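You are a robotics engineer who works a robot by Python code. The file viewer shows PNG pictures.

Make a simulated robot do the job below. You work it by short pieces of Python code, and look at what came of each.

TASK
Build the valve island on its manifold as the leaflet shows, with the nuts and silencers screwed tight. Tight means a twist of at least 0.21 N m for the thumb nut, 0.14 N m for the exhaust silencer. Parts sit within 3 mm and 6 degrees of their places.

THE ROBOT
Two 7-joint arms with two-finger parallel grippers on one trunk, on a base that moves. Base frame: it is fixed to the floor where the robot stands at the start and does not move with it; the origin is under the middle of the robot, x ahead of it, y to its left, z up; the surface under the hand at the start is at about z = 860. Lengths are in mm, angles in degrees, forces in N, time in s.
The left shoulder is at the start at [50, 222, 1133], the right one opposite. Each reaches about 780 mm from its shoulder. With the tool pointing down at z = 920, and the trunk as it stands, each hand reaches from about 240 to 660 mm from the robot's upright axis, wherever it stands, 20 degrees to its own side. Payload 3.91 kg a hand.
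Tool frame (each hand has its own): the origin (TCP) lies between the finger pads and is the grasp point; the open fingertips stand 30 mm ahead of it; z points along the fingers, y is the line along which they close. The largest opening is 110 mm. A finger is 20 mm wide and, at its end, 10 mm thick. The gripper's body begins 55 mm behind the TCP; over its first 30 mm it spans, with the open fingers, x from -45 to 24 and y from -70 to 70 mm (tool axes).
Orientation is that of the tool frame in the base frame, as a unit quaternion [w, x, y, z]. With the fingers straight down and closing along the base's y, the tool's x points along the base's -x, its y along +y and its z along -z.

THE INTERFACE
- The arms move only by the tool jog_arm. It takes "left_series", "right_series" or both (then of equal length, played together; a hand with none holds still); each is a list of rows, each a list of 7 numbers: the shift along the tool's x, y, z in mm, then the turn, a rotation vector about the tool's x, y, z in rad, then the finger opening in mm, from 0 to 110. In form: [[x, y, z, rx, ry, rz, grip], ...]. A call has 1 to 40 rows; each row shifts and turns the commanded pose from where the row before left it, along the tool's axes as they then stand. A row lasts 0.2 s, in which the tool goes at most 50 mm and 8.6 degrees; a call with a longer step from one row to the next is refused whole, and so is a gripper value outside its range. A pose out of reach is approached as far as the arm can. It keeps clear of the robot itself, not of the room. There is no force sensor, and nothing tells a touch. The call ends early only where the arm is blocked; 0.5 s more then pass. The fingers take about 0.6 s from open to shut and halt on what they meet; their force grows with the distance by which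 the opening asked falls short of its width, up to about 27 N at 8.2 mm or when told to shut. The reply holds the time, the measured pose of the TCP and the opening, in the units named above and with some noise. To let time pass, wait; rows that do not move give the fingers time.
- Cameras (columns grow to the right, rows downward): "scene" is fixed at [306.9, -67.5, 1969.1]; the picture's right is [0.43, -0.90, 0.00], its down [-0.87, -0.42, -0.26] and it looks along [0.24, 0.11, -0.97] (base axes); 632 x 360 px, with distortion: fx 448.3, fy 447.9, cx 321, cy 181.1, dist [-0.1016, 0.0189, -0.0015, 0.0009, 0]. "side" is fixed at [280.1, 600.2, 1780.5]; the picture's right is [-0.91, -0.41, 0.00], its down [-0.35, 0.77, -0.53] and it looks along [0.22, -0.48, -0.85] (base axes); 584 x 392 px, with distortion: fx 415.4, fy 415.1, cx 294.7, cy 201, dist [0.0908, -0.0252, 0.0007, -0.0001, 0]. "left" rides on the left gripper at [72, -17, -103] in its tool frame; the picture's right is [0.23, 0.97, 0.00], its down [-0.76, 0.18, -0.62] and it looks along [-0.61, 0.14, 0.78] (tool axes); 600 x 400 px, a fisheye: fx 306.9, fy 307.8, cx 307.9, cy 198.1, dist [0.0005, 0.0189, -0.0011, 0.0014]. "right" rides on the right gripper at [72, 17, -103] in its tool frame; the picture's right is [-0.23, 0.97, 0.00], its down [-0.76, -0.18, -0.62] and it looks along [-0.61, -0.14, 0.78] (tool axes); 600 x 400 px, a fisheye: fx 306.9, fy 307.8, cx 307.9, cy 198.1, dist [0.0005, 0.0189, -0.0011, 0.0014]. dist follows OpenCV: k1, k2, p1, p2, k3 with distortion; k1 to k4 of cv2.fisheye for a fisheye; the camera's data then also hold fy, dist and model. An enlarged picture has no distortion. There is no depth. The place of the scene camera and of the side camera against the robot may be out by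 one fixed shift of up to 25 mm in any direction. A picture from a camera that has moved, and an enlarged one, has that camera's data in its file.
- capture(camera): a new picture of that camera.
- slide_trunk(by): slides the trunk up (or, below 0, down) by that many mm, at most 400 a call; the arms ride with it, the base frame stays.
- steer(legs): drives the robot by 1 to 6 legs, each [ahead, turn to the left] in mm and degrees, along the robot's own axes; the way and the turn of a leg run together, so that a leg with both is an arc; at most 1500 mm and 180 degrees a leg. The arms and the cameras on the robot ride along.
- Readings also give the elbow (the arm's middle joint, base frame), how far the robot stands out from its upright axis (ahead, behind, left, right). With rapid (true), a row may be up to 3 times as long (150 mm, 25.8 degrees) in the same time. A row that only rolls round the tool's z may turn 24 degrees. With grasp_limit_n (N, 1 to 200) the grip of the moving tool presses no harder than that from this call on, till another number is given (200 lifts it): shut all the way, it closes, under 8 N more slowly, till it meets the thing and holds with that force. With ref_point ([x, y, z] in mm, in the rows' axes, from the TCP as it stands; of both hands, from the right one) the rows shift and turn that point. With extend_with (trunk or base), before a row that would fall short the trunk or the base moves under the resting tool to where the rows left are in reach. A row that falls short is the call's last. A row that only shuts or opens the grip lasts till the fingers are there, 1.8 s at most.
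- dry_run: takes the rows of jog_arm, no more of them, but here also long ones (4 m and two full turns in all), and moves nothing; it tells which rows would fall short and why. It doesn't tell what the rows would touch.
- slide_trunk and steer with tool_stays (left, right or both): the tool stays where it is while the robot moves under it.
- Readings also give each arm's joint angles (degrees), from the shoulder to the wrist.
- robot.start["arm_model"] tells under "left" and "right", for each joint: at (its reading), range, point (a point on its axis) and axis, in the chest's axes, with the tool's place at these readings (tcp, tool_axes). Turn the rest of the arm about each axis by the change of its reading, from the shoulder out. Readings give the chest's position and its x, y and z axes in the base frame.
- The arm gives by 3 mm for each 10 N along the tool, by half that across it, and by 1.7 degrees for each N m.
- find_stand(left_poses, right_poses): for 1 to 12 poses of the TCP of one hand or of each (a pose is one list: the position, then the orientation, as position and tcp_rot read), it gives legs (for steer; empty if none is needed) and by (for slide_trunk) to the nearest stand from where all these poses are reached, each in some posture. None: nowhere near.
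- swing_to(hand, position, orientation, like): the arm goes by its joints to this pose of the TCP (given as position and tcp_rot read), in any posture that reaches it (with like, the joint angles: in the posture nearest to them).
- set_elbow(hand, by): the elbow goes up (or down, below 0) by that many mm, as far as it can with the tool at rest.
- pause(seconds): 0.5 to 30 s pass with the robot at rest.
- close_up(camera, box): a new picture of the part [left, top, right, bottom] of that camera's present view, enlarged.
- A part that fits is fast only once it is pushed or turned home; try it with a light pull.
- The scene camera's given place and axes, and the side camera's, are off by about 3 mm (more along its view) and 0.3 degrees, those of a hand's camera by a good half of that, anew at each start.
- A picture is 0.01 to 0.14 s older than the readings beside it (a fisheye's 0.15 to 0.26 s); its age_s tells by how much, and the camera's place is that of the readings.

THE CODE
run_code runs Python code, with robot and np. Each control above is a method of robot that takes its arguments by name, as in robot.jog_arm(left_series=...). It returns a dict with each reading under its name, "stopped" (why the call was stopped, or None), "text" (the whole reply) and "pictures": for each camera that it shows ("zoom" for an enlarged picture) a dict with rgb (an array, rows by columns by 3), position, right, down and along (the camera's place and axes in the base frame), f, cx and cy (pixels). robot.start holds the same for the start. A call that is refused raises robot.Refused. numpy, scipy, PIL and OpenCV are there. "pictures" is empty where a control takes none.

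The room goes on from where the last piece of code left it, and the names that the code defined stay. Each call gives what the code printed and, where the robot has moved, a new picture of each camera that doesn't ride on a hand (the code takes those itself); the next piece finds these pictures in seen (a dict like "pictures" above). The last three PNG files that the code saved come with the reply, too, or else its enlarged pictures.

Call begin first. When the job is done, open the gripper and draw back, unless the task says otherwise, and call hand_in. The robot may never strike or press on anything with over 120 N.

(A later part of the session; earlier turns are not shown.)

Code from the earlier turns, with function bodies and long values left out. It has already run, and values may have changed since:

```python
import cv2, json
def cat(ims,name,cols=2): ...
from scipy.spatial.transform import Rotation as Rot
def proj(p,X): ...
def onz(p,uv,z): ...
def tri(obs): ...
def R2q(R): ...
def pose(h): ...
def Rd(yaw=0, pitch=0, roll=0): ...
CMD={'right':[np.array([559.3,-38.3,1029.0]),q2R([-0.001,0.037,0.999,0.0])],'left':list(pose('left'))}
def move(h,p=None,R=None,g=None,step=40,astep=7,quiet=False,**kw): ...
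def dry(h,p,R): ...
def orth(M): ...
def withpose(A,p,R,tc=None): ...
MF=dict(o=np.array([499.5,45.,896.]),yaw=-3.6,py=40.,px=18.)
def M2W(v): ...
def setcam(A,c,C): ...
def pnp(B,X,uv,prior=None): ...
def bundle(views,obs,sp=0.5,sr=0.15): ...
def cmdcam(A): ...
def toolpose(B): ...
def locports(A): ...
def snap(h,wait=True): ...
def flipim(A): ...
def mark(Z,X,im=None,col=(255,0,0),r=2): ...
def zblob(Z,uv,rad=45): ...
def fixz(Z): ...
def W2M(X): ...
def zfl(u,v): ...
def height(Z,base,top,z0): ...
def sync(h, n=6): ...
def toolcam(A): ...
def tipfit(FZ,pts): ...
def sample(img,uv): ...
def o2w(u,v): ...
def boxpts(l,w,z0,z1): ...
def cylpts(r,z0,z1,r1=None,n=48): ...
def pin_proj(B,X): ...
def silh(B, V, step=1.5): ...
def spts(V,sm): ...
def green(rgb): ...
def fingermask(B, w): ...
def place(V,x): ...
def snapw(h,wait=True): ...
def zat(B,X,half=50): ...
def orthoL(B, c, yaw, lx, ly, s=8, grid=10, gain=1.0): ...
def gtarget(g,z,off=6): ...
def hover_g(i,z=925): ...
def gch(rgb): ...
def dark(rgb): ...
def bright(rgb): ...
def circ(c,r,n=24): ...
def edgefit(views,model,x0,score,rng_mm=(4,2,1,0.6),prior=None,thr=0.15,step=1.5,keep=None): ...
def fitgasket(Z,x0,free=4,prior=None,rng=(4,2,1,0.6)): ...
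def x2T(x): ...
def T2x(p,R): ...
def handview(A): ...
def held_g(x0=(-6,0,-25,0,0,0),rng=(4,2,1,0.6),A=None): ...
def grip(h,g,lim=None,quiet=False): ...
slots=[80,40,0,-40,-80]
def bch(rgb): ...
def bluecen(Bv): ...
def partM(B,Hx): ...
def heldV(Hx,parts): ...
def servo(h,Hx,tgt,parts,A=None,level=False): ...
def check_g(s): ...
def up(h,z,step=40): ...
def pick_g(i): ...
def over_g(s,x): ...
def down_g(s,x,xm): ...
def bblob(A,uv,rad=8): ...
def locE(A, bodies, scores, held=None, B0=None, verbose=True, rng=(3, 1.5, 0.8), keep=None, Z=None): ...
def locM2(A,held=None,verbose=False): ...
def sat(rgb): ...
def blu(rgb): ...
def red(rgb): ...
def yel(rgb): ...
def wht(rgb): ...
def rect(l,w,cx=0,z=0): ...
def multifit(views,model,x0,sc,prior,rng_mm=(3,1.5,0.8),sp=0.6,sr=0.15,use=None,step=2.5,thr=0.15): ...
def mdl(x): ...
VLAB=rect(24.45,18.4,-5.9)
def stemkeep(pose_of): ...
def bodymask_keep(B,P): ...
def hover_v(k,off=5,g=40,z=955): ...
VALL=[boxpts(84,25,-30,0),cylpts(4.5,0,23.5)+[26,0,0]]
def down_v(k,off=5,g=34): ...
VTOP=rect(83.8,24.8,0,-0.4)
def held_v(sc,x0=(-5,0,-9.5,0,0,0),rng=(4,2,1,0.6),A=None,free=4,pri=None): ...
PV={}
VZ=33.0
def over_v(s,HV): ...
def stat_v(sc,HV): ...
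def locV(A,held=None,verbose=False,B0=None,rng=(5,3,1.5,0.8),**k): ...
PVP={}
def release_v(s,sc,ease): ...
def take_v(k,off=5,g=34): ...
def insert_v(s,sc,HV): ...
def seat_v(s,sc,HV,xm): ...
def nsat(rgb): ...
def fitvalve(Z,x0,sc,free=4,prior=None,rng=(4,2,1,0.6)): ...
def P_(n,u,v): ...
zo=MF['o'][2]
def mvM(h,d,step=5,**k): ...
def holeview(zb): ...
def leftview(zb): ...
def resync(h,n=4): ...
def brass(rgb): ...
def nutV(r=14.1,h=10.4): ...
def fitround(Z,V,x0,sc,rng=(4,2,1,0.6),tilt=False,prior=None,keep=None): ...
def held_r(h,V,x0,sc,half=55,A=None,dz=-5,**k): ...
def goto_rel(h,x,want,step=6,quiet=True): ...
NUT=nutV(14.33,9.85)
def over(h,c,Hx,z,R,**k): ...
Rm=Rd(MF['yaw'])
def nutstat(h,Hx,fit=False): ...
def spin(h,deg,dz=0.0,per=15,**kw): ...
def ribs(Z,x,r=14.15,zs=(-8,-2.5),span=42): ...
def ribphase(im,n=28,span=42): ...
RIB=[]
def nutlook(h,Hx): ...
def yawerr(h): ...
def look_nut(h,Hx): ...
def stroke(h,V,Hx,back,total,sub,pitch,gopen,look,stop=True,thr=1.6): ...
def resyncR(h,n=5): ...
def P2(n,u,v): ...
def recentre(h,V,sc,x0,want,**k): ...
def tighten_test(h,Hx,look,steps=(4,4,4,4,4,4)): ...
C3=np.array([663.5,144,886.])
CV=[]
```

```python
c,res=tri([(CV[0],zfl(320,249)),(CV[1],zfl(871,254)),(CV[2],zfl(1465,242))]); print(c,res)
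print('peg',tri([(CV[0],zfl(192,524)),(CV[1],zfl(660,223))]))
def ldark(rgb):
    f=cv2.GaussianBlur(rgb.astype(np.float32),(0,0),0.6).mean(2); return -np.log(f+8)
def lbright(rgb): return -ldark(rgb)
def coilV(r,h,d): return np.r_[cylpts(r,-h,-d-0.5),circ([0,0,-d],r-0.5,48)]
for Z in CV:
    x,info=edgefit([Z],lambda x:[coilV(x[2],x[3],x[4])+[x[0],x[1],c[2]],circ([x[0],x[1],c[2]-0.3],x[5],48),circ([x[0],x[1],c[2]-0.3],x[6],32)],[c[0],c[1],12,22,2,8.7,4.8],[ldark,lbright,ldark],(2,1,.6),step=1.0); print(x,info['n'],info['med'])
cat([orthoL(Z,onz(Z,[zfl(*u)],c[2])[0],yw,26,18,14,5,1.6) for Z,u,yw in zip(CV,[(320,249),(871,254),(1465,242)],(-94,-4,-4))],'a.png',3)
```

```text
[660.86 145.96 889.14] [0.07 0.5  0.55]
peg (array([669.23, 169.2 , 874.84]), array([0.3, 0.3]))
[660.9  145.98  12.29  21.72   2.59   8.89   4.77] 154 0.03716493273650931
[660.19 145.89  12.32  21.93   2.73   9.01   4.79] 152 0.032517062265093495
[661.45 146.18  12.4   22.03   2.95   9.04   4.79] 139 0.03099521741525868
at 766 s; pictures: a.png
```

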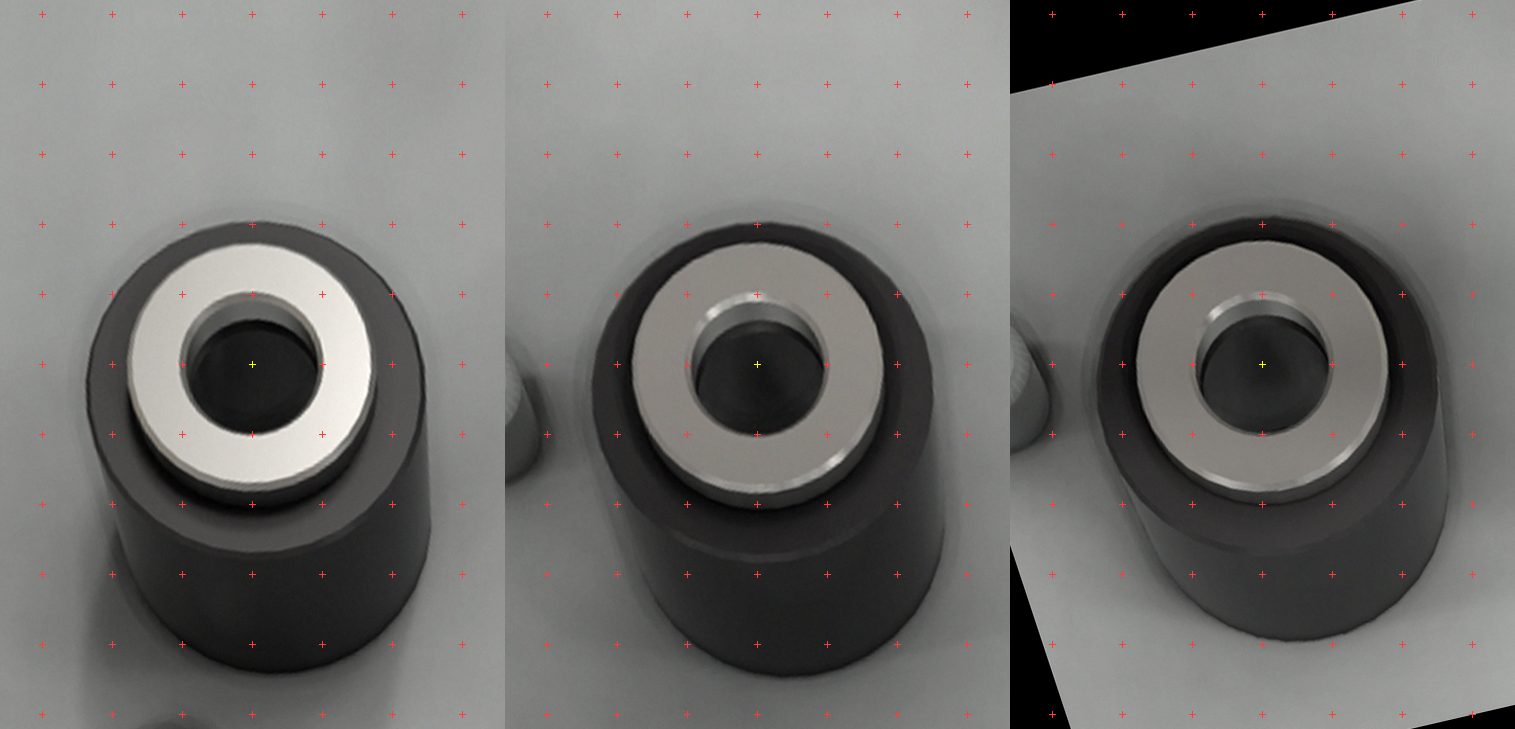

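```python
COIL=[coilV(12.38,22.1,2.85),circ([0,0,-0.3],9.02,48),circ([0,0,-0.3],4.8,32)]; CSC=[ldark,lbright,ldark]
COILALL=[cylpts(12.5,-22.5,0)]
OCC=[boxpts(22,257,33,41)+[-13.5,0,0]]+[cylpts(14.5,41,55)+[-13,s,0] for s in (114,-114)]
BTN=cylpts(2.85,0,1.2,n=24)+[-34.3,0,0]
def locV(A,held=None,verbose=False,B0=None,rng=(5,3,1.5,0.8),**k):
    bodies=[];scs=[];tags=[]
    for s in slots: bodies+=[VLAB+PVP[s],VTOP+PVP[s],BTN+PVP[s]]; scs+=[nsat,PV[s],nsat]; tags+=['lab','top','btn']
    B=cmdcam(A) if B0 is None else B0; p0,Rr=toolpose(B)
    def T(x): return Rot.from_rotvec(np.radians(x[3:])).as_matrix()
    Wb=[M2W(V) for V in bodies]
    def model(x): return [(V-p0-x[:3])@T(x)+p0 for V in Wb]
    hm=np.zeros((400,600),np.uint8)
    def fill(m,Bv,V):
        V=np.array(V); E=np.concatenate([V[i]+(V[j]-V[i])*np.linspace(0,1,6)[:,None] for i in range(len(V)) for j in range(i)]) if len(V)<=8 else V
        cv2.fillConvexPoly(m,cv2.convexHull(np.round(np.clip(proj(Bv,E),-3000,3000)).astype(np.int32)),1)
    for V in (held or []): fill(hm,handview(A),V)
    for s in PV: fill(hm,B,M2W(VALL[1]+[0,s,VZ]))
    for V in OCC[1:]: fill(hm,B,M2W(V))
    for yy in np.arange(-120,121,16): fill(hm,B,M2W(boxpts(22,17,33,41)+[-13.5,yy,0]))
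    mv=cv2.dilate(hm,np.ones((7,7),np.uint8)).astype(np.float32); c=W2M(B['position'])
    def kp(bi,P,x,Bv):
        ok=np.nan_to_num(sample(mv,proj(B,P)[:,None,:])[:,0],nan=1)<0.01
        if tags[bi]=='top':
            m=bodies[bi].mean(0); Q=W2M(P@np.eye(3))-m; Q=W2M((P-p0)@T(x).T+p0+x[:3])-m; cc=c-m
            ok&=((Q[:,0]>41.5)&(np.abs(Q[:,1])<11)&(cc[0]<40))|((Q[:,0]<-41.5)&(np.abs(Q[:,1])<11)&(cc[0]>-40))|((Q[:,1]>12)&(np.abs(Q[:,0])<40)&(cc[1]<11))|((Q[:,1]<-12)&(np.abs(Q[:,0])<40)&(cc[1]>-11))
        return ok
    x,info=edgefit([B],model,np.zeros(6),scs,rng,prior=[2,2,2,.05,.05,.05],keep=kp,step=1.5)
    if verbose: print('locV',x,info['n'],round(info['med'],3))
    Bn=withpose(A,p0+x[:3],T(x)@Rr); Bn['info']=info; return Bn
locM=locV
def held_c(h,x0,A=None,rng=(4,2,1,.6),parts=(0,1,2),prior=None):
    A=A or snapw(h); H=handview(A); Z=zat(H,np.array(x0[:3],float)+[0,0,-7],52)
    x,info=edgefit([Z],lambda y:[COIL[i]+y for i in parts],np.array(x0[:3],float),[CSC[i] for i in parts],rng,prior=prior,step=1.0); info['Z']=Z
    print('coil in hand',x,info['n'],round(info['med'],3)); return x,info,A
def pick_c(h,c,yaw):
    up(h,max(CMD[h][0][2],1020)); move(h,np.r_[c[:2],1020],Rd(yaw),g=35,quiet=True); move(h,np.r_[c[:2],950],quiet=True); move(h,np.r_[c[:2],945],quiet=True)
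    A=snapw(h); B=cmdcam(A); Z=zat(B,c-[0,0,8],50)
    x,info=edgefit([Z],lambda y:[COIL[0]+np.r_[y,c[2]]],c[:2],ldark,(8,5,3,1.5),step=1.0); print('coarse',x-c[:2],info['n'],round(info['med'],3)); assert info['n']>45 and info['med']<0.4
    move(h,np.r_[x,c[2]+36],quiet=True); move(h,np.r_[x,c[2]+33],quiet=True)
    x,i1,A=held_c(h,[0,0,-33],rng=(3,2,1,.6)); assert i1['n']>110 and i1['med']<.12
    goto_rel(h,x,[0,0.15,-21]); x,i1,A=held_c(h,[0,0,-21],rng=(2.5,1.5,1,.6)); goto_rel(h,x,[0,0.15,-17.3]); x,i1,A=held_c(h,[0,0,-17.3],rng=(2,1.5,1,.6))
    assert np.abs(x[:2]).max()<1.6 and i1['n']>100
    grip(h,0,200); up(h,CMD[h][0][2]+20,6); x2,i2,A=held_c(h,[x[0],0.2,x[2]],rng=(1.5,1,.6),prior=[1,1,0.15]); up(h,1020)
    return x2,i2
HC,i2=pick_c('left',np.array([661,146,888.7]),-94); cat(i2['ims'],'a.png',1)
```

```text
coarse [0.66 0.47] 79 0.037
coil in hand [  0.04  -0.38 -33.42] 153 0.07
coil in hand [  0.81   0.32 -21.03] 154 0.067
coil in hand [ -0.16  -0.16 -18.07] 156 0.066
grip 23.4
coil in hand [ -0.1    0.17 -18.08] 105 0.065
at 780 s; pictures: scene, side, a.png
```

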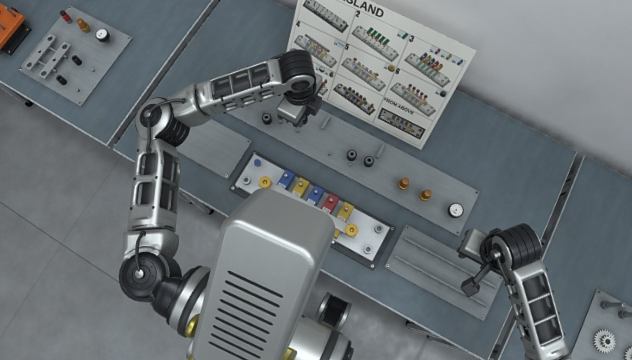

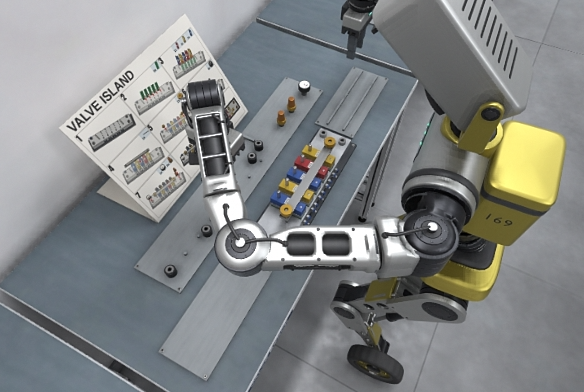

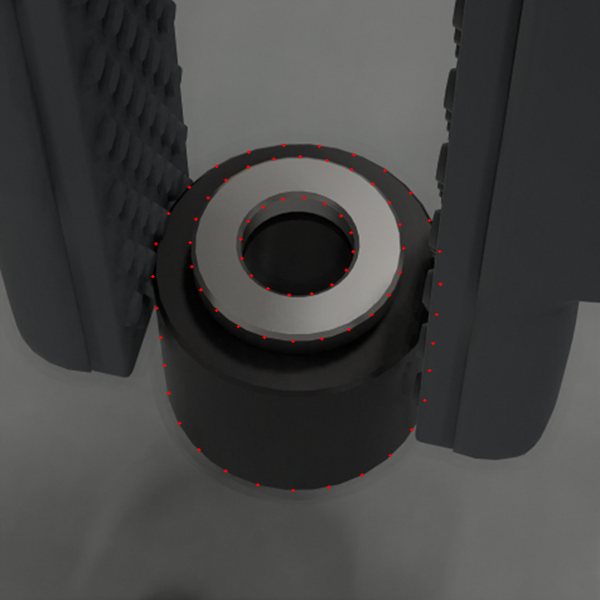

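```python
Rc=Rd(MF['yaw']-90)
move('left',M2W([26,-100,123]),Rc,quiet=True); move('left',M2W([26,-100,112]),quiet=True); move('left',M2W([26,-100,108]))
A=snapw('left'); B=locV(A,[COILALL[0]+HC],True); Z=zat(B,M2W([26,-62,50]),75)
im=mark(Z,M2W([[26.3,s,56.5] for s in slots]),r=1); cat(B['info']['ims']+[cv2.convertScaleAbs(im[::-1,::-1],alpha=1.3)],'a.png'); print(W2M(B['position']))
```

```text
l cmd [ 520.13  -54.12 1005.08] ypr -93.6 -0.0 0.0 d [ 0.37 -0.58  1.02] fk [ 1.3  -0.54 -0.09] dr [0.01 0.16 0.12] g 23.4 q [ 92   6 -81  96  94 -98  -2] cz 1135.3
locV [ 0.58 -0.31 -0.6  -0.02  0.03  0.2 ] 164 0.161
[  9.09 -28.05 212.23]
at 784 s; pictures: scene, side, a.png
```

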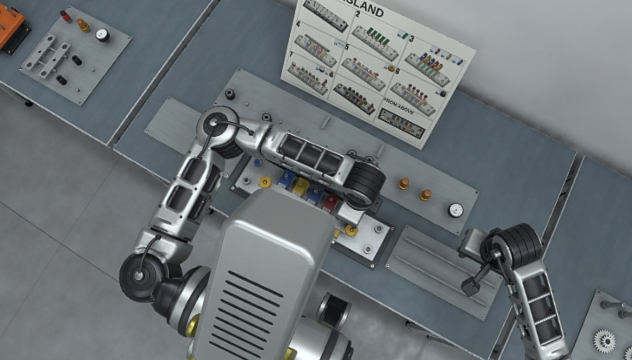

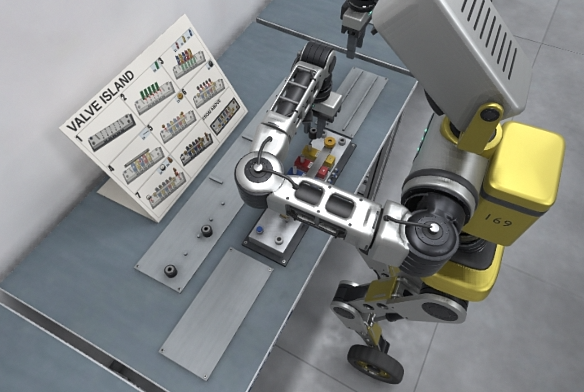

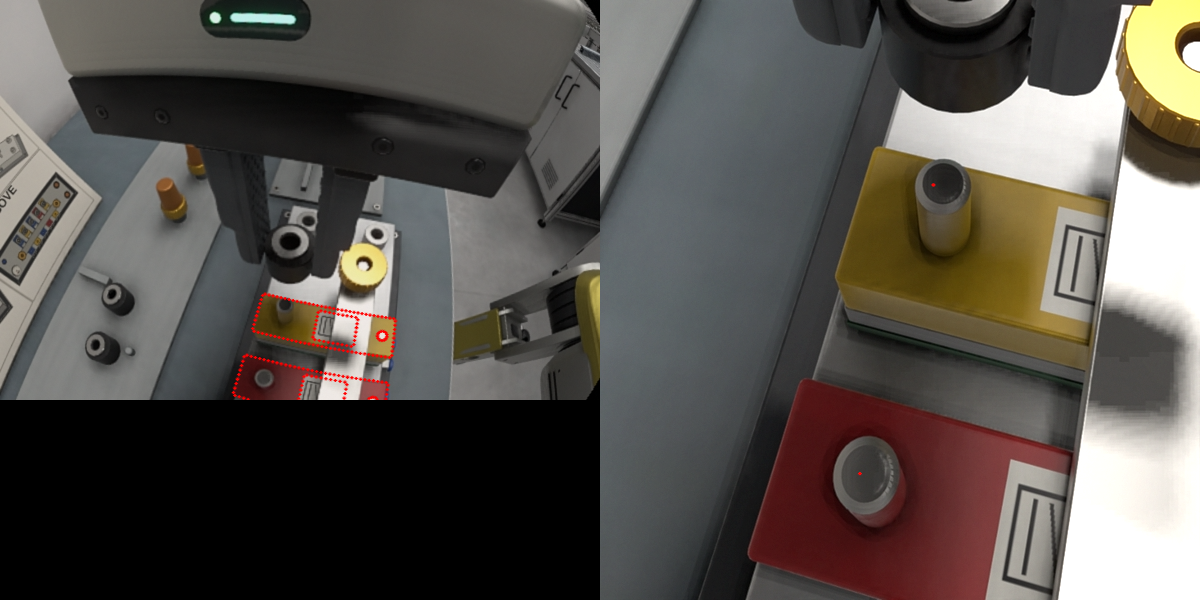

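```python
print(W2M(onz(Z,[zfl(942,181),zfl(867,472)],zo+56.5)))
STEM=np.r_[cylpts(4.5,0,22.3),circ([0,0,23.5],3.3,48)]
def fitstem(B,s):
    Z=zat(B,M2W([25.3,s,45]),35)
    x,info=edgefit([Z],lambda y:[M2W(STEM+[y[0],y[1],VZ])],[25.3,s],nsat,(2.5,1.5,.8),step=1.0,thr=0.2); print('stem',s,x,info['n'],round(info['med'],2),info['sd']); return x,info
x,ia=fitstem(B,-80); x2,ib=fitstem(B,-40); cat(ia['ims']+ib['ims'],'a.png')
```

```text
[[ 25.02 -80.88  56.5 ]
 [ 25.34 -40.36  56.5 ]]
stem -80 [ 24.93 -80.18] 56 0.29 [0.06 0.07]
stem -40 [ 25.58 -40.22] 69 0.06 [0.03 0.03]
at 784 s; pictures: a.png
```

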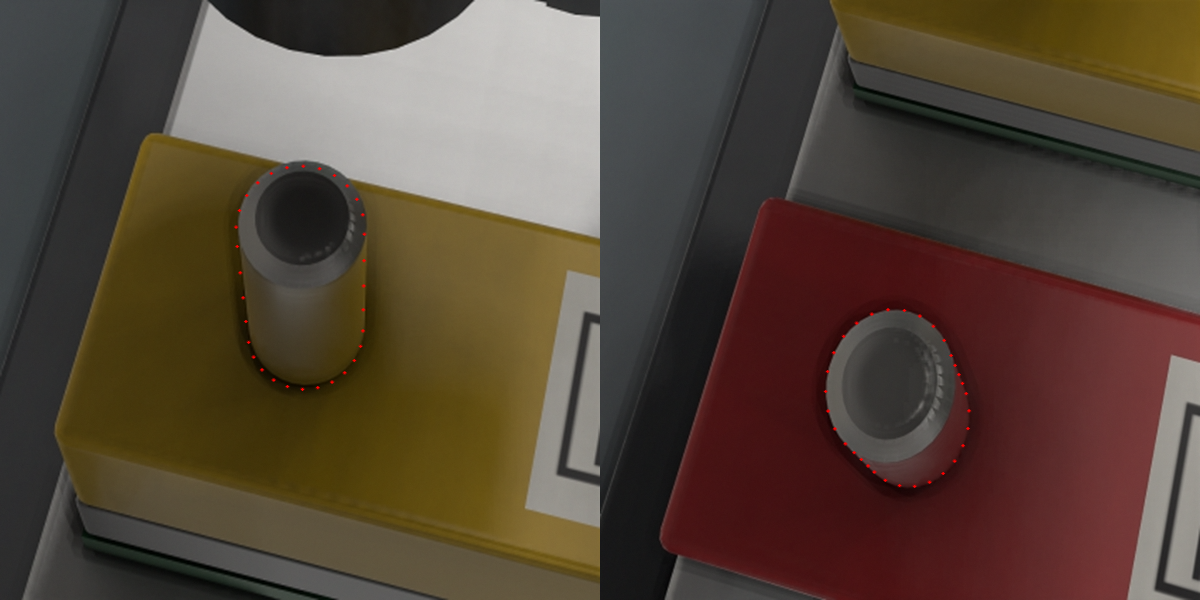

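```python
def cstat(h,HC,parts=None):
    A=snapw(h); B=locV(A,[V+HC[:3] for V in (parts or COILALL)]); xm=partM(B,np.r_[HC[:3],0,0,0]); print('  part',xm[:3],'tcp vis-cmd',toolpose(B)[0]-CMD[h][0],'read dz %.1f'%(pose(h)[0][2]-CMD[h][0][2]),B['info']['n'],round(B['info']['med'],2)); return xm[:3],A,B
def cservo(h,HC,xm,tgt,parts=None,step=6):
    mvM(h,np.array(tgt)-xm,step,quiet=True); return cstat(h,HC,parts)
xm,A,B=cstat('left',HC); T5=[24.85,-80.5]
xm,A,B=cservo('left',HC,xm,T5+[88]); xm,A,B=cservo('left',HC,xm,T5+[84]); xm,A,B=cservo('left',HC,xm,T5+[81])
assert np.hypot(*(xm[:2]-T5))<1.2
xm,A,B=cservo('left',HC,xm,T5+[75],step=2); x,i2,A=held_c('left',HC,A=A,rng=(1.5,1,.6)); cat(B['info']['ims']+i2['ims'],'a.png')
```

```text
part [ 27.09 -99.96  90.18] tcp vis-cmd [ 0.92 -0.12  0.26] read dz 0.9 163 0.18
  part [ 23.26 -81.55  88.39] tcp vis-cmd [-0.73 -1.07  0.64] read dz 0.3 189 0.15
  part [ 25.35 -80.54  83.89] tcp vis-cmd [-0.23 -1.15  0.54] read dz -0.0 185 0.13
  part [ 25.31 -80.53  81.67] tcp vis-cmd [ 0.23 -1.21  1.2 ] read dz 1.4 184 0.15
  part [ 24.61 -80.35  75.16] tcp vis-cmd [-0.01 -1.05  1.37] read dz 1.2 185 0.15
coil in hand [  0.05   0.17 -18.4 ] 103 0.056
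at 790 s; pictures: scene, side, a.png
```

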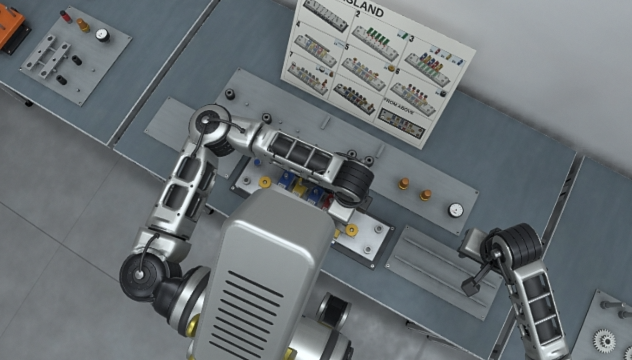

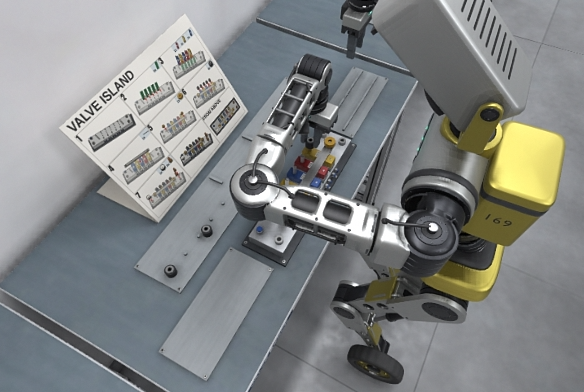

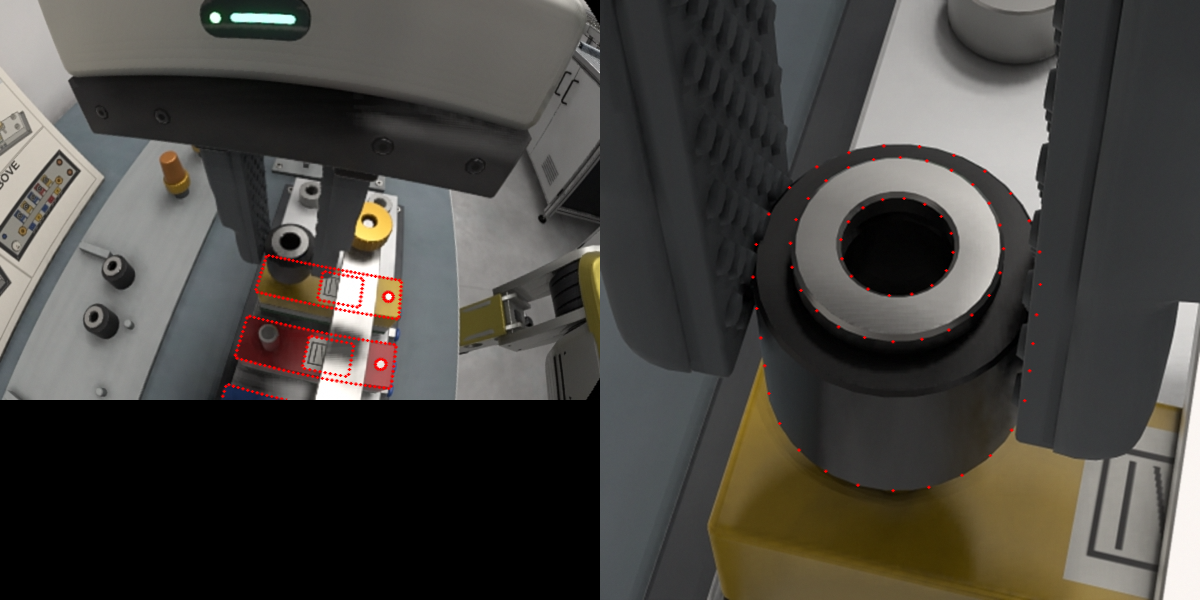

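```python
for d in (6,5,3,2.5,2.5,2.5):
    mvM('left',[0,0,-d],2,quiet=True); xm,A,B=cstat('left',HC)
x,i2,A=held_c('left',HC,A=A,rng=(2,1,.6)); cat(B['info']['ims']+i2['ims'],'a.png')
```

```text
part [ 24.48 -80.57  68.7 ] tcp vis-cmd [-0.14 -1.26  0.91] read dz 1.3 180 0.15
  part [ 24.44 -80.66  63.72] tcp vis-cmd [-0.19 -1.34  0.93] read dz 0.9 179 0.14
  part [ 24.59 -80.31  60.  ] tcp vis-cmd [-0.02 -1.    0.2 ] read dz 0.3 179 0.12
  part [ 24.44 -80.49  57.87] tcp vis-cmd [-0.18 -1.18  0.57] read dz 1.2 180 0.13
  part [ 24.44 -80.54  55.39] tcp vis-cmd [-0.19 -1.22  0.6 ] read dz 1.2 177 0.13
  part [ 24.78 -80.53  55.33] tcp vis-cmd [ 0.16 -1.24  3.03] read dz 3.7 177 0.12
coil in hand [ -0.97   0.14 -16.75] 104 0.17
at 797 s; pictures: scene, side, a.png
```

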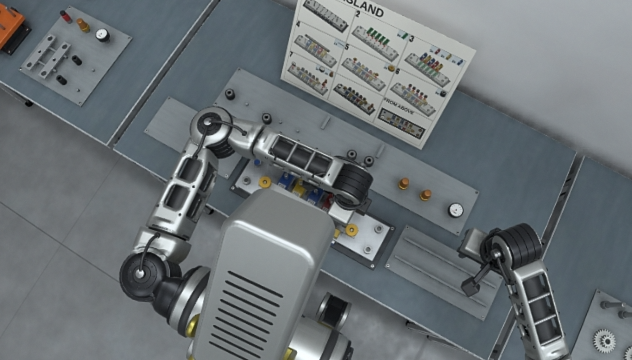

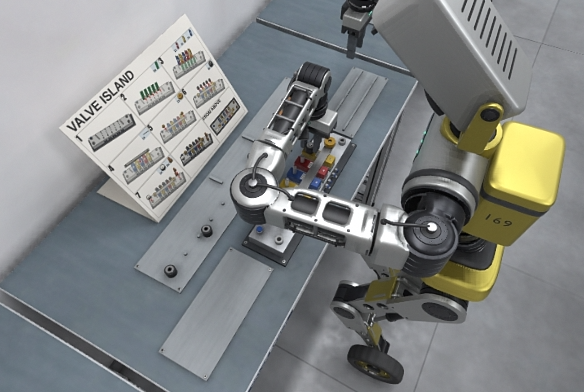

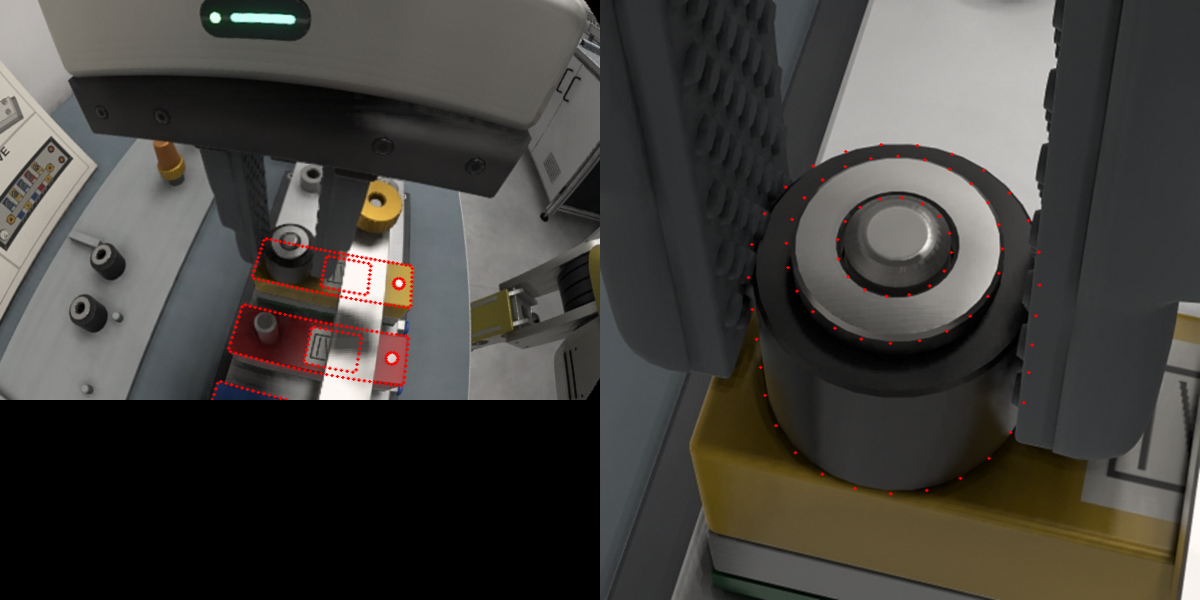

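```python
mvM('left',[0,0,-4],1,quiet=True); xm,A,B=cstat('left',HC); x,i1,A=held_c('left',HC,A=A,rng=(2,1,.6),parts=(0,1))
mvM('left',[0,0,6.5],2,quiet=True); xm,A,B=cstat('left',HC)
mvM('left',[0,0,2.5],1,quiet=True); xm,A,B=cstat('left',HC); x,i2,A=held_c('left',HC,A=A,rng=(2,1,.6),parts=(0,1))
cat(i1['ims']+i2['ims'],'a.png')
```

```text
part [ 24.83 -80.58  55.16] tcp vis-cmd [ 0.21 -1.29  6.86] read dz 7.7 174 0.13
coil in hand [ -0.85   0.2  -17.  ] 69 0.133
  part [ 24.79 -80.56  55.35] tcp vis-cmd [ 0.17 -1.27  0.56] read dz 1.2 178 0.13
  part [ 24.78 -80.8   58.79] tcp vis-cmd [ 0.14 -1.5   1.5 ] read dz 0.9 176 0.13
coil in hand [ -1.36   0.11 -16.25] 71 0.171
at 801 s; pictures: scene, side, a.png
```

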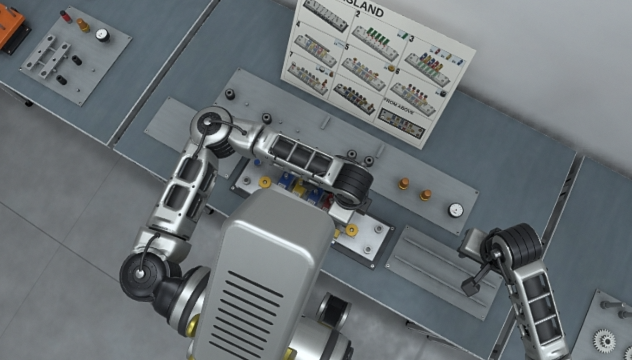

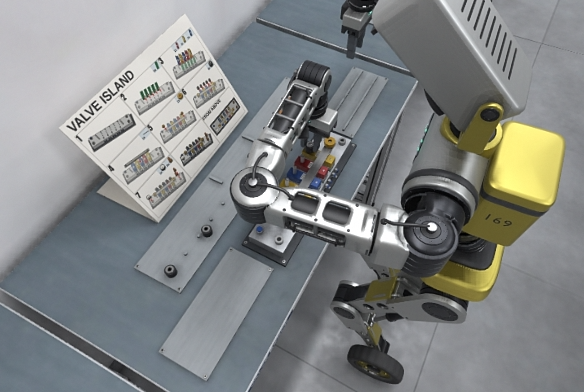

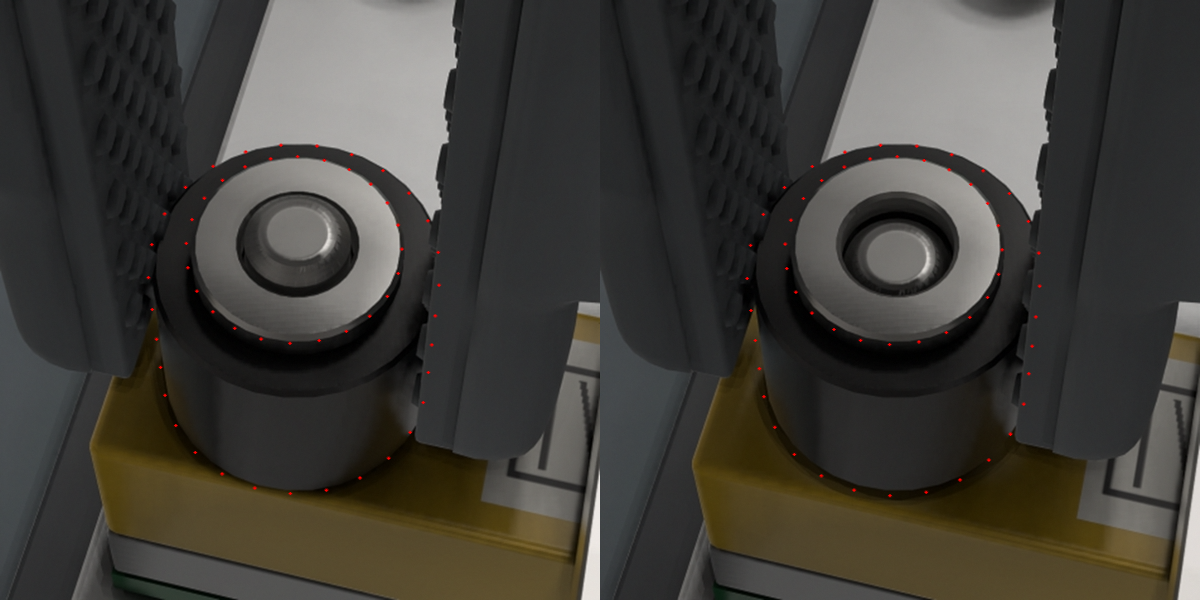

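```python
def release_c(s,xm):
    mvM('left',[0,0,55.3-xm[2]-3],2,quiet=True); xm,A,B=cstat('left',HC); assert xm[2]<56.6
    mvM('left',[0,0,2.5],2,quiet=True); grip('left',31,quiet=True); up('left',CMD['left'][0][2]+18,6)
    OCC.append(cylpts(12.5,33,56)+[25,s,0])
    A=snapw('left'); B=locV(A); Z=zat(B,M2W([25,s,45]),50); up('left',1020); return flipim(Z)
def put_c(s,HC):
    move('left',M2W([26,s-20,123]),Rc,quiet=True); move('left',M2W([26,s-20,118]),quiet=True); move('left',M2W([26,s-20,114]),quiet=True)
    xm,A,B=cstat('left',HC); st,ia=fitstem(B,s); assert abs(st[0]-25.3)<1.2 and abs(st[1]-s)<1.2
    T=[st[0]-0.15,st[1]-0.2]
    mvM('left',np.r_[T,xm[2]]-xm,quiet=True); xm,A,B=cstat('left',HC)
    xm,A,B=cservo('left',HC,xm,T+[85]); xm,A,B=cservo('left',HC,xm,T+[81])
    assert np.hypot(*(xm[:2]-T))<1.2
    xm,A,B=cservo('left',HC,xm,T+[75],step=2); assert xm[2]<77
    mvM('left',[0,0,-16],3,quiet=True); xm,A,B=cstat('left',HC); assert xm[2]<61.5
    return xm,ia['ims'][0]
r5=release_c(-80,xm)
HC,i2=pick_c('left',np.array([662,254.5,888.7]),-94); xm,st=put_c(-40,HC); r4=release_c(-40,xm); cat([r5,st,r4],'a.png',3)
```

```text
part [ 24.75 -80.71  54.91] tcp vis-cmd [ 0.12 -1.41  4.11] read dz 5.4 176 0.13
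coarse [0.87 0.55] 81 0.057
coil in hand [  0.26  -0.63 -32.92] 156 0.055
coil in hand [ -0.33   0.35 -21.34] 158 0.051
coil in hand [ -0.23   0.35 -17.35] 157 0.047
grip 23.8
coil in hand [ -0.22   0.12 -17.43] 107 0.072
  part [ 26.86 -62.19  95.44] tcp vis-cmd [ 0.6  -2.45 -1.13] read dz -0.5 212 0.12
stem -40 [ 25.42 -40.18] 46 0.05 [0.03 0.05]
  part [ 25.41 -39.23  96.09] tcp vis-cmd [ 0.8  -1.31 -0.48] read dz -0.9 237 0.14
  part [ 24.78 -40.93  84.3 ] tcp vis-cmd [ 0.27 -1.83 -1.18] read dz -1.3 235 0.14
  part [ 25.6  -40.49  81.09] tcp vis-cmd [ 0.6  -1.96 -1.09] read dz -1.0 232 0.12
  part [ 24.99 -40.09  75.67] tcp vis-cmd [ 0.33 -1.65 -0.42] read dz -0.2 233 0.11
  part [ 24.99 -40.01  60.11] tcp vis-cmd [ 0.34 -1.57  0.02] read dz 0.7 232 0.09
  part [ 25.25 -40.17  55.12] tcp vis-cmd [ 0.58 -1.75  2.84] read dz 3.1 229 0.1
at 835 s; pictures: scene, side, a.png
```

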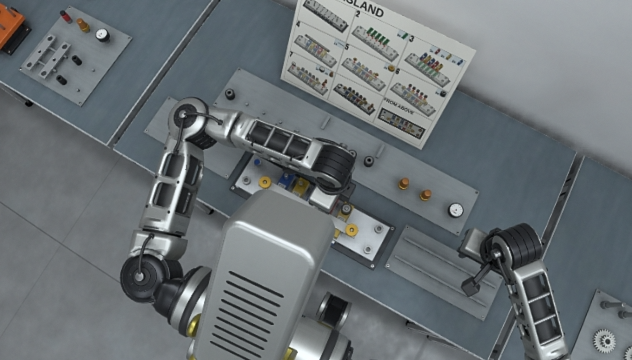

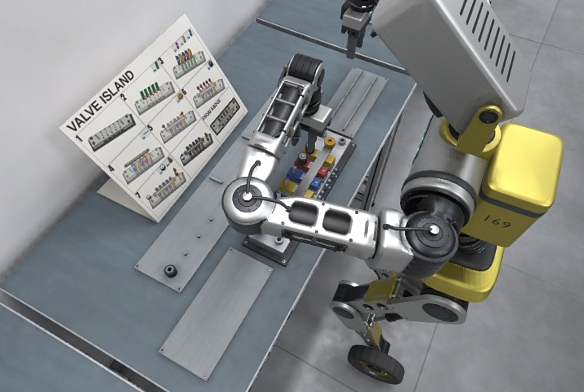

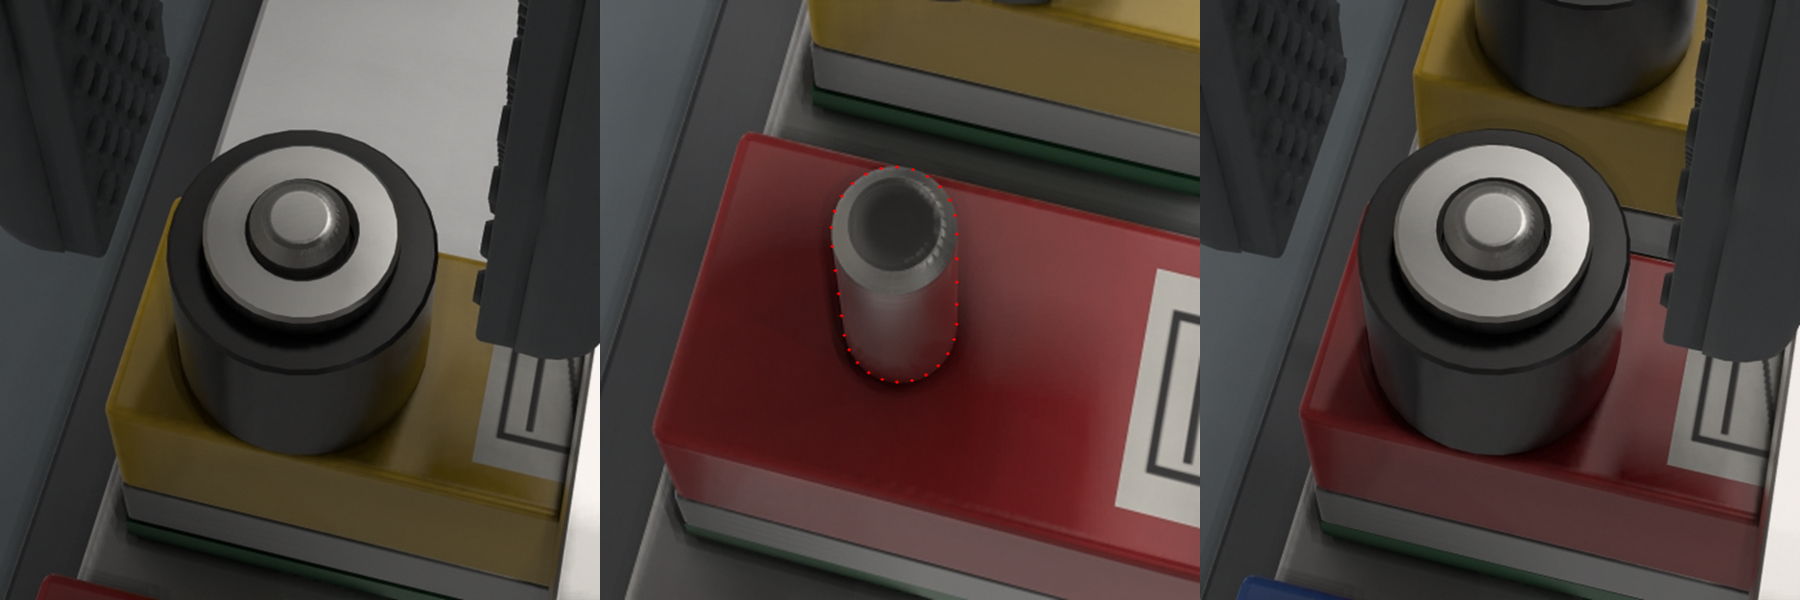

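```python
HC,i2=pick_c('left',np.array([665.5,14.5,888.7]),-4); xm,st=put_c(0,HC); r3=release_c(0,xm)
HC,i2=pick_c('left',np.array([670.5,-31.5,888.7]),-4); xm,st=put_c(40,HC); r2=release_c(40,xm); cat([r3,r2],'a.png')
```

```text
coarse [1.15 0.27] 75 0.078
coil in hand [  0.34   0.25 -33.24] 140 0.033
coil in hand [ -0.8    0.46 -19.85] 142 0.025
coil in hand [  0.09   0.92 -17.88] 142 0.029
grip 23.0
coil in hand [  0.13   0.13 -17.9 ] 103 0.041
  part [ 26.09 -21.88  94.7 ] tcp vis-cmd [-0.13 -1.74 -1.4 ] read dz -1.4 262 0.13
stem 0 [25.44 -0.32] 39 0.06 [0.04 0.06]
  part [24.29 -0.44 94.52] tcp vis-cmd [-1.14 -1.6  -1.57] read dz -1.9 296 0.14
  part [25.5  -0.67 86.41] tcp vis-cmd [-0.95 -1.78 -0.16] read dz -0.6 288 0.14
  part [25.53 -0.72 81.1 ] tcp vis-cmd [-0.72 -2.   -0.06] read dz 1.3 282 0.13
  part [25.12 -0.38 75.25] tcp vis-cmd [-0.9  -1.86  0.19] read dz 1.3 266 0.12
  part [25.15 -0.34 58.48] tcp vis-cmd [-0.85 -1.79 -0.59] read dz -0.4 236 0.11
  part [25.45 -0.23 55.32] tcp vis-cmd [-0.55 -1.7   2.43] read dz 2.7 230 0.09
coarse [-1.07  1.95] 77 0.103
coil in hand [ -0.18   0.05 -32.73] 144 0.045
coil in hand [  0.67  -1.05 -20.97] 142 0.038
coil in hand [ -0.35   0.81 -17.15] 142 0.039
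grip 23.1
coil in hand [ -0.25   0.21 -17.16] 100 0.057
  part [24.21 18.42 96.03] tcp vis-cmd [-2.1  -1.71 -0.81] read dz 0.2 294 0.13
stem 40 [25.26 39.83] 53 0.1 [0.04 0.05]
  part [26.17 39.53 94.95] tcp vis-cmd [-1.06 -1.87 -1.89] read dz -1.3 285 0.15
  part [24.91 39.65 85.68] tcp vis-cmd [-1.26 -1.84 -1.21] read dz -1.0 275 0.14
  part [24.92 39.66 80.46] tcp vis-cmd [-1.45 -1.8  -1.75] read dz -2.3 268 0.15
  part [25.07 39.57 75.21] tcp vis-cmd [-1.49 -1.87 -1.53] read dz -1.6 254 0.12
  part [25.31 39.66 58.64] tcp vis-cmd [-1.24 -1.8  -2.1 ] read dz -2.1 215 0.08
  part [25.3  39.71 54.98] tcp vis-cmd [-1.25 -1.76  0.57] read dz 1.0 208 0.12
at 895 s; pictures: scene, side, a.png
```

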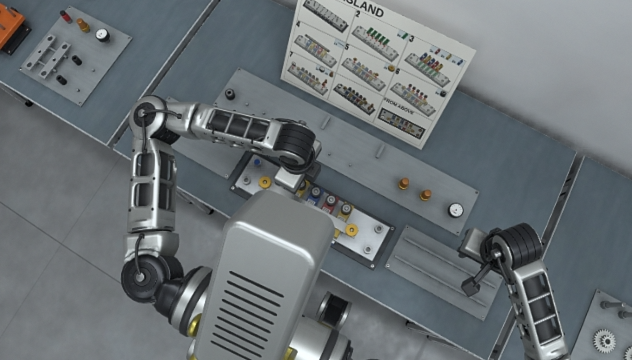

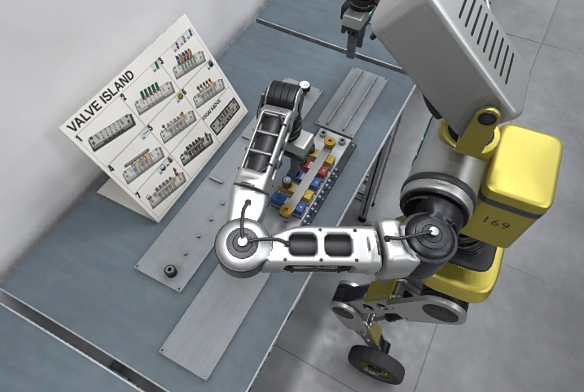

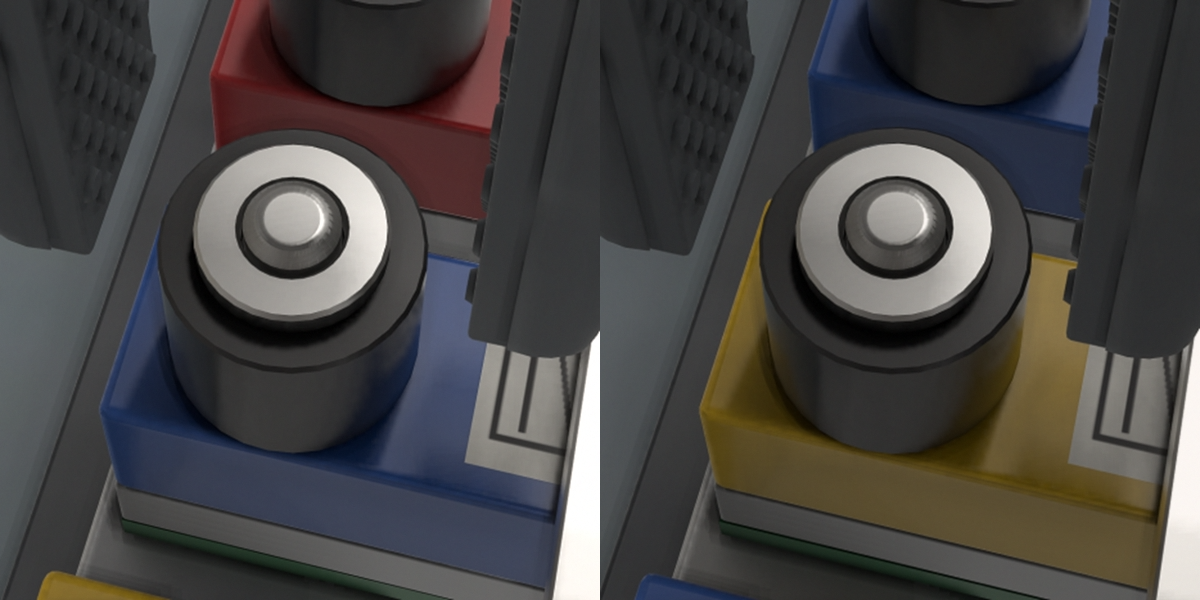

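```python
HC,i2=pick_c('left',np.array([682,375,888.7]),-94); xm,st=put_c(80,HC); r1=release_c(80,xm)
GS=np.array([-23,168,10.]); GZ=[]
for off,yw in (([0,0,85],0),([0,0,85],-90)):
    move('left',M2W(GS+off+[0,0,20]),Rd(MF['yaw']+yw),g=50,quiet=True); move('left',M2W(GS+off+[0,0,3]),quiet=True); move('left',M2W(GS+off)); A=snapw('left'); B=locV(A,None,True); GZ.append((B,zat(B,M2W(GS-[0,0,3]),35)))
cat([r1]+[cv2.convertScaleAbs(mark(z,M2W([GS]))[::-1,::-1],alpha=1.3) for a,z in GZ],'a.png',3)
```

```text
coarse [3.77 1.7 ] 84 0.235
coil in hand [ -1.34  -0.59 -30.34] 158 0.061
coil in hand [  0.08  -0.64 -20.84] 160 0.066
coil in hand [  0.63   0.87 -17.87] 155 0.056
grip 22.9
coil in hand [  0.33   0.16 -17.91] 102 0.055
  part [26.01 57.38 95.44] tcp vis-cmd [-0.3  -2.28 -0.65] read dz 0.1 231 0.11
stem 80 [25.46 79.71] 40 0.05 [0.04 0.06]
  part [24.75 79.54 94.46] tcp vis-cmd [-0.87 -2.21 -1.64] read dz -1.5 181 0.13
  part [24.96 79.18 85.15] tcp vis-cmd [-1.24 -2.52 -1.48] read dz -1.4 173 0.17
  part [24.91 79.37 81.18] tcp vis-cmd [-1.65 -2.63 -1.3 ] read dz -2.3 169 0.15
  part [25.6  79.51 74.17] tcp vis-cmd [-1.36 -2.66 -2.13] read dz -1.3 149 0.17
  part [25.69 80.04 58.13] tcp vis-cmd [-1.24 -2.13 -2.17] read dz -1.9 113 0.17
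  part [25.56 79.98 55.66] tcp vis-cmd [-1.37 -2.17  1.19] read dz 1.8 107 0.12
l cmd [488.07 216.43 992.08] ypr -3.6 -0.0 0.0 d [ 0.33 -2.63 -0.38] fk [-0.71 -2.28 -0.4 ] dr [-0.23  0.12  0.05] g 50.2 q [ 93  62 -83 131  98 -96  66] cz 1134.3
locV [-0.67 -1.88 -0.46 -0.06 -0.01  0.24] 206 0.165
l cmd [488.07 216.43 992.08] ypr -93.6 -0.0 0.0 d [-0.67 -1.83 -2.78] fk [-0.72 -2.24 -3.73] dr [-0.07  0.25  0.2 ] g 50.2 q [ 90  62 -79 130  98 -98 -24] cz 1128.3
numpy/_core/fromnumeric.py:3860: RuntimeWarning: Mean of empty slice.
  return _methods._mean(a, axis=axis, dtype=dtype,
numpy/_core/_methods.py:144: RuntimeWarning: invalid value encountered in scalar divide
  ret = ret.dtype.type(ret / rcount)
locV [0. 0. 0. 0. 0. 0.] 0 nan
at 932 s; pictures: scene, side, a.png
```

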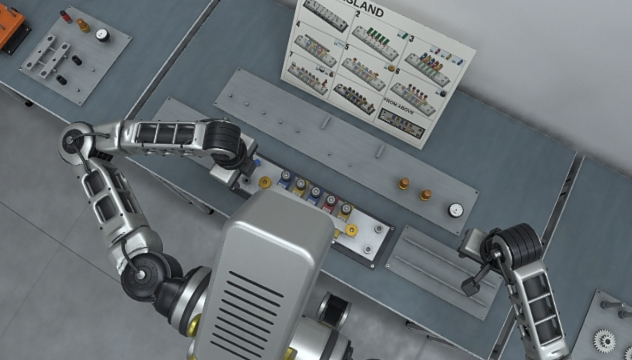

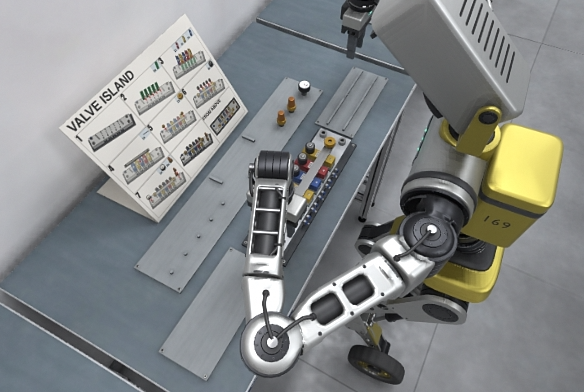

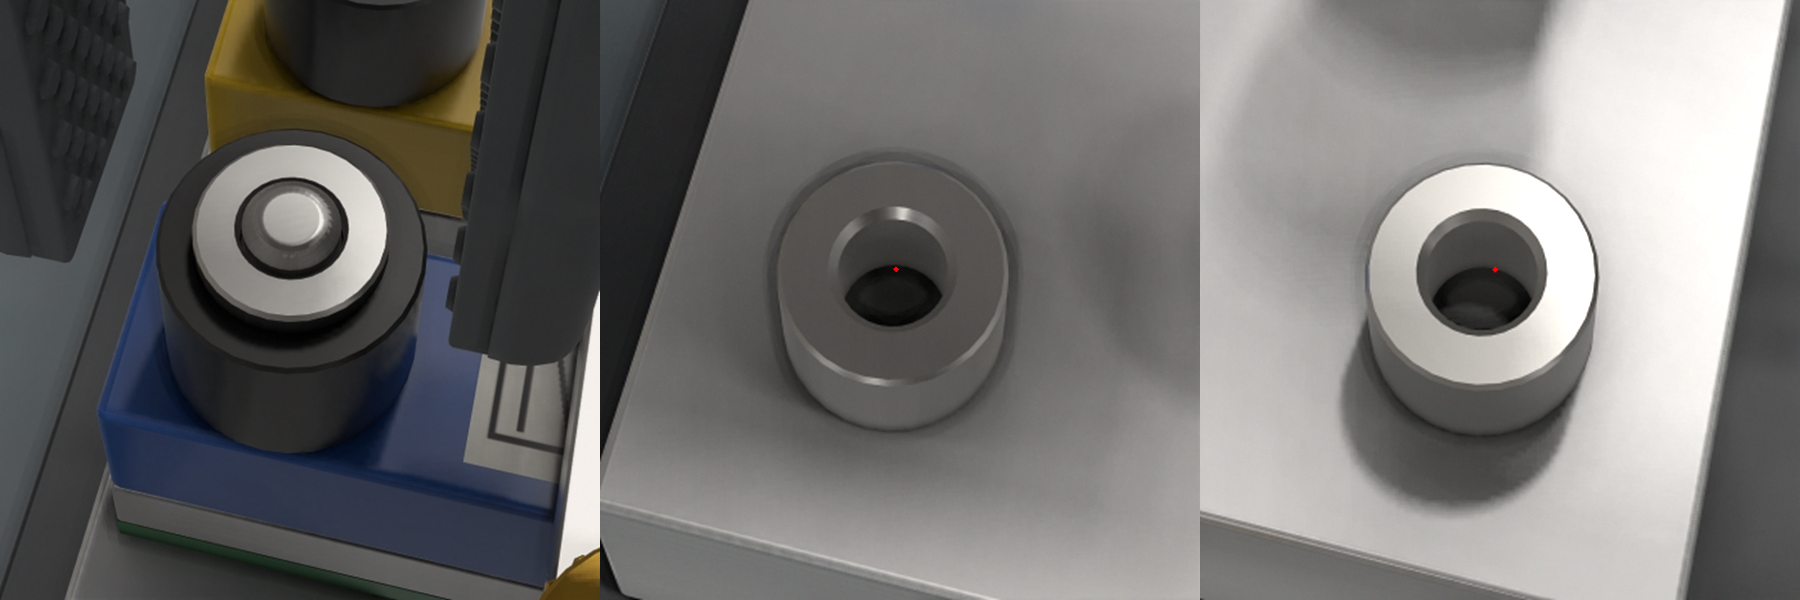

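```python
Bg,Zg=GZ[0]
for zz in (10,11,12,13): print(zz,W2M(onz(Zg,[zfl(892,267)],zo+zz))[0], W2M(onz(Zg,[zfl(891,431)],zo))[0], np.linalg.norm(np.diff(onz(Zg,[zfl(777,275),zfl(1008,275)],zo+zz),axis=0)))
up('left',1040); move('left',[520,450,1060],Rd(-4)); resync('left',3)
for z in (960,1030):
    print(dry('right',M2W([-23,168,z-zo]),Rm))
print(robot.find_stand(right_poses=[list(M2W([-23,168,60]))+R2q(Rm),list(M2W([-23,168,130]))+R2q(Rm),[641,-272,920]+R2q(Rm)])['text'])
print(robot.find_stand(left_poses=[list(M2W([-23,168,60]))+R2q(Rm),[641,-272,920]+R2q(Rm)])['text'])
```

```text
10 [-22.91 168.35  10.  ] [-33.47 165.95   0.  ] 20.090589619949174
11 [-23.3  168.24  11.  ] [-33.47 165.95   0.  ] 19.98450591283804
12 [-23.68 168.14  12.  ] [-33.47 165.95   0.  ] 19.878422205726846
13 [-24.07 168.04  13.  ] [-33.47 165.95   0.  ] 19.772338498615643
l cmd [ 520.  450. 1060.] ypr -4.0 -0.0 0.0 d [-2.5 -2.5 -4.9] fk [-2.87 -2.37 -4.64] dr [-0.23  0.12  0.22] g 50.2 q [  96   85  -75  102   96 -111   15] cz 1131.4
resync left [-1.08 -2.15 -3.29]
right hand would fall short: row 14 (row 14: joint 2 at its end (1 is at the shoulder); short by 13.0 mm and 0.0 degrees; no clear posture reaches the last pose from here; it does with the tool turned by [11.0, 10.0, 0.0] degrees about the base axes; with extend_with the robot looks for a place from which the rows are in reach)
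right hand would fall short: row 14 (row 14: joint 2 at its end (1 is at the shoulder); short by 13.0 mm and 0.0 degrees; no clear posture reaches the last pose from here; it does with the tool turned by [11.0, 10.0, 0.0] degrees about the base axes; with extend_with the robot looks for a place from which the rows are in reach)
legs: [[0.0, -90.0], [-75.0, 0.0], [0.0, 90.0]]
by: 0.0
legs: [[0.0, -90.0], [150.0, 0.0], [0.0, 60.0]]
by: 0.0
at 936 s; pictures: scene, side
```

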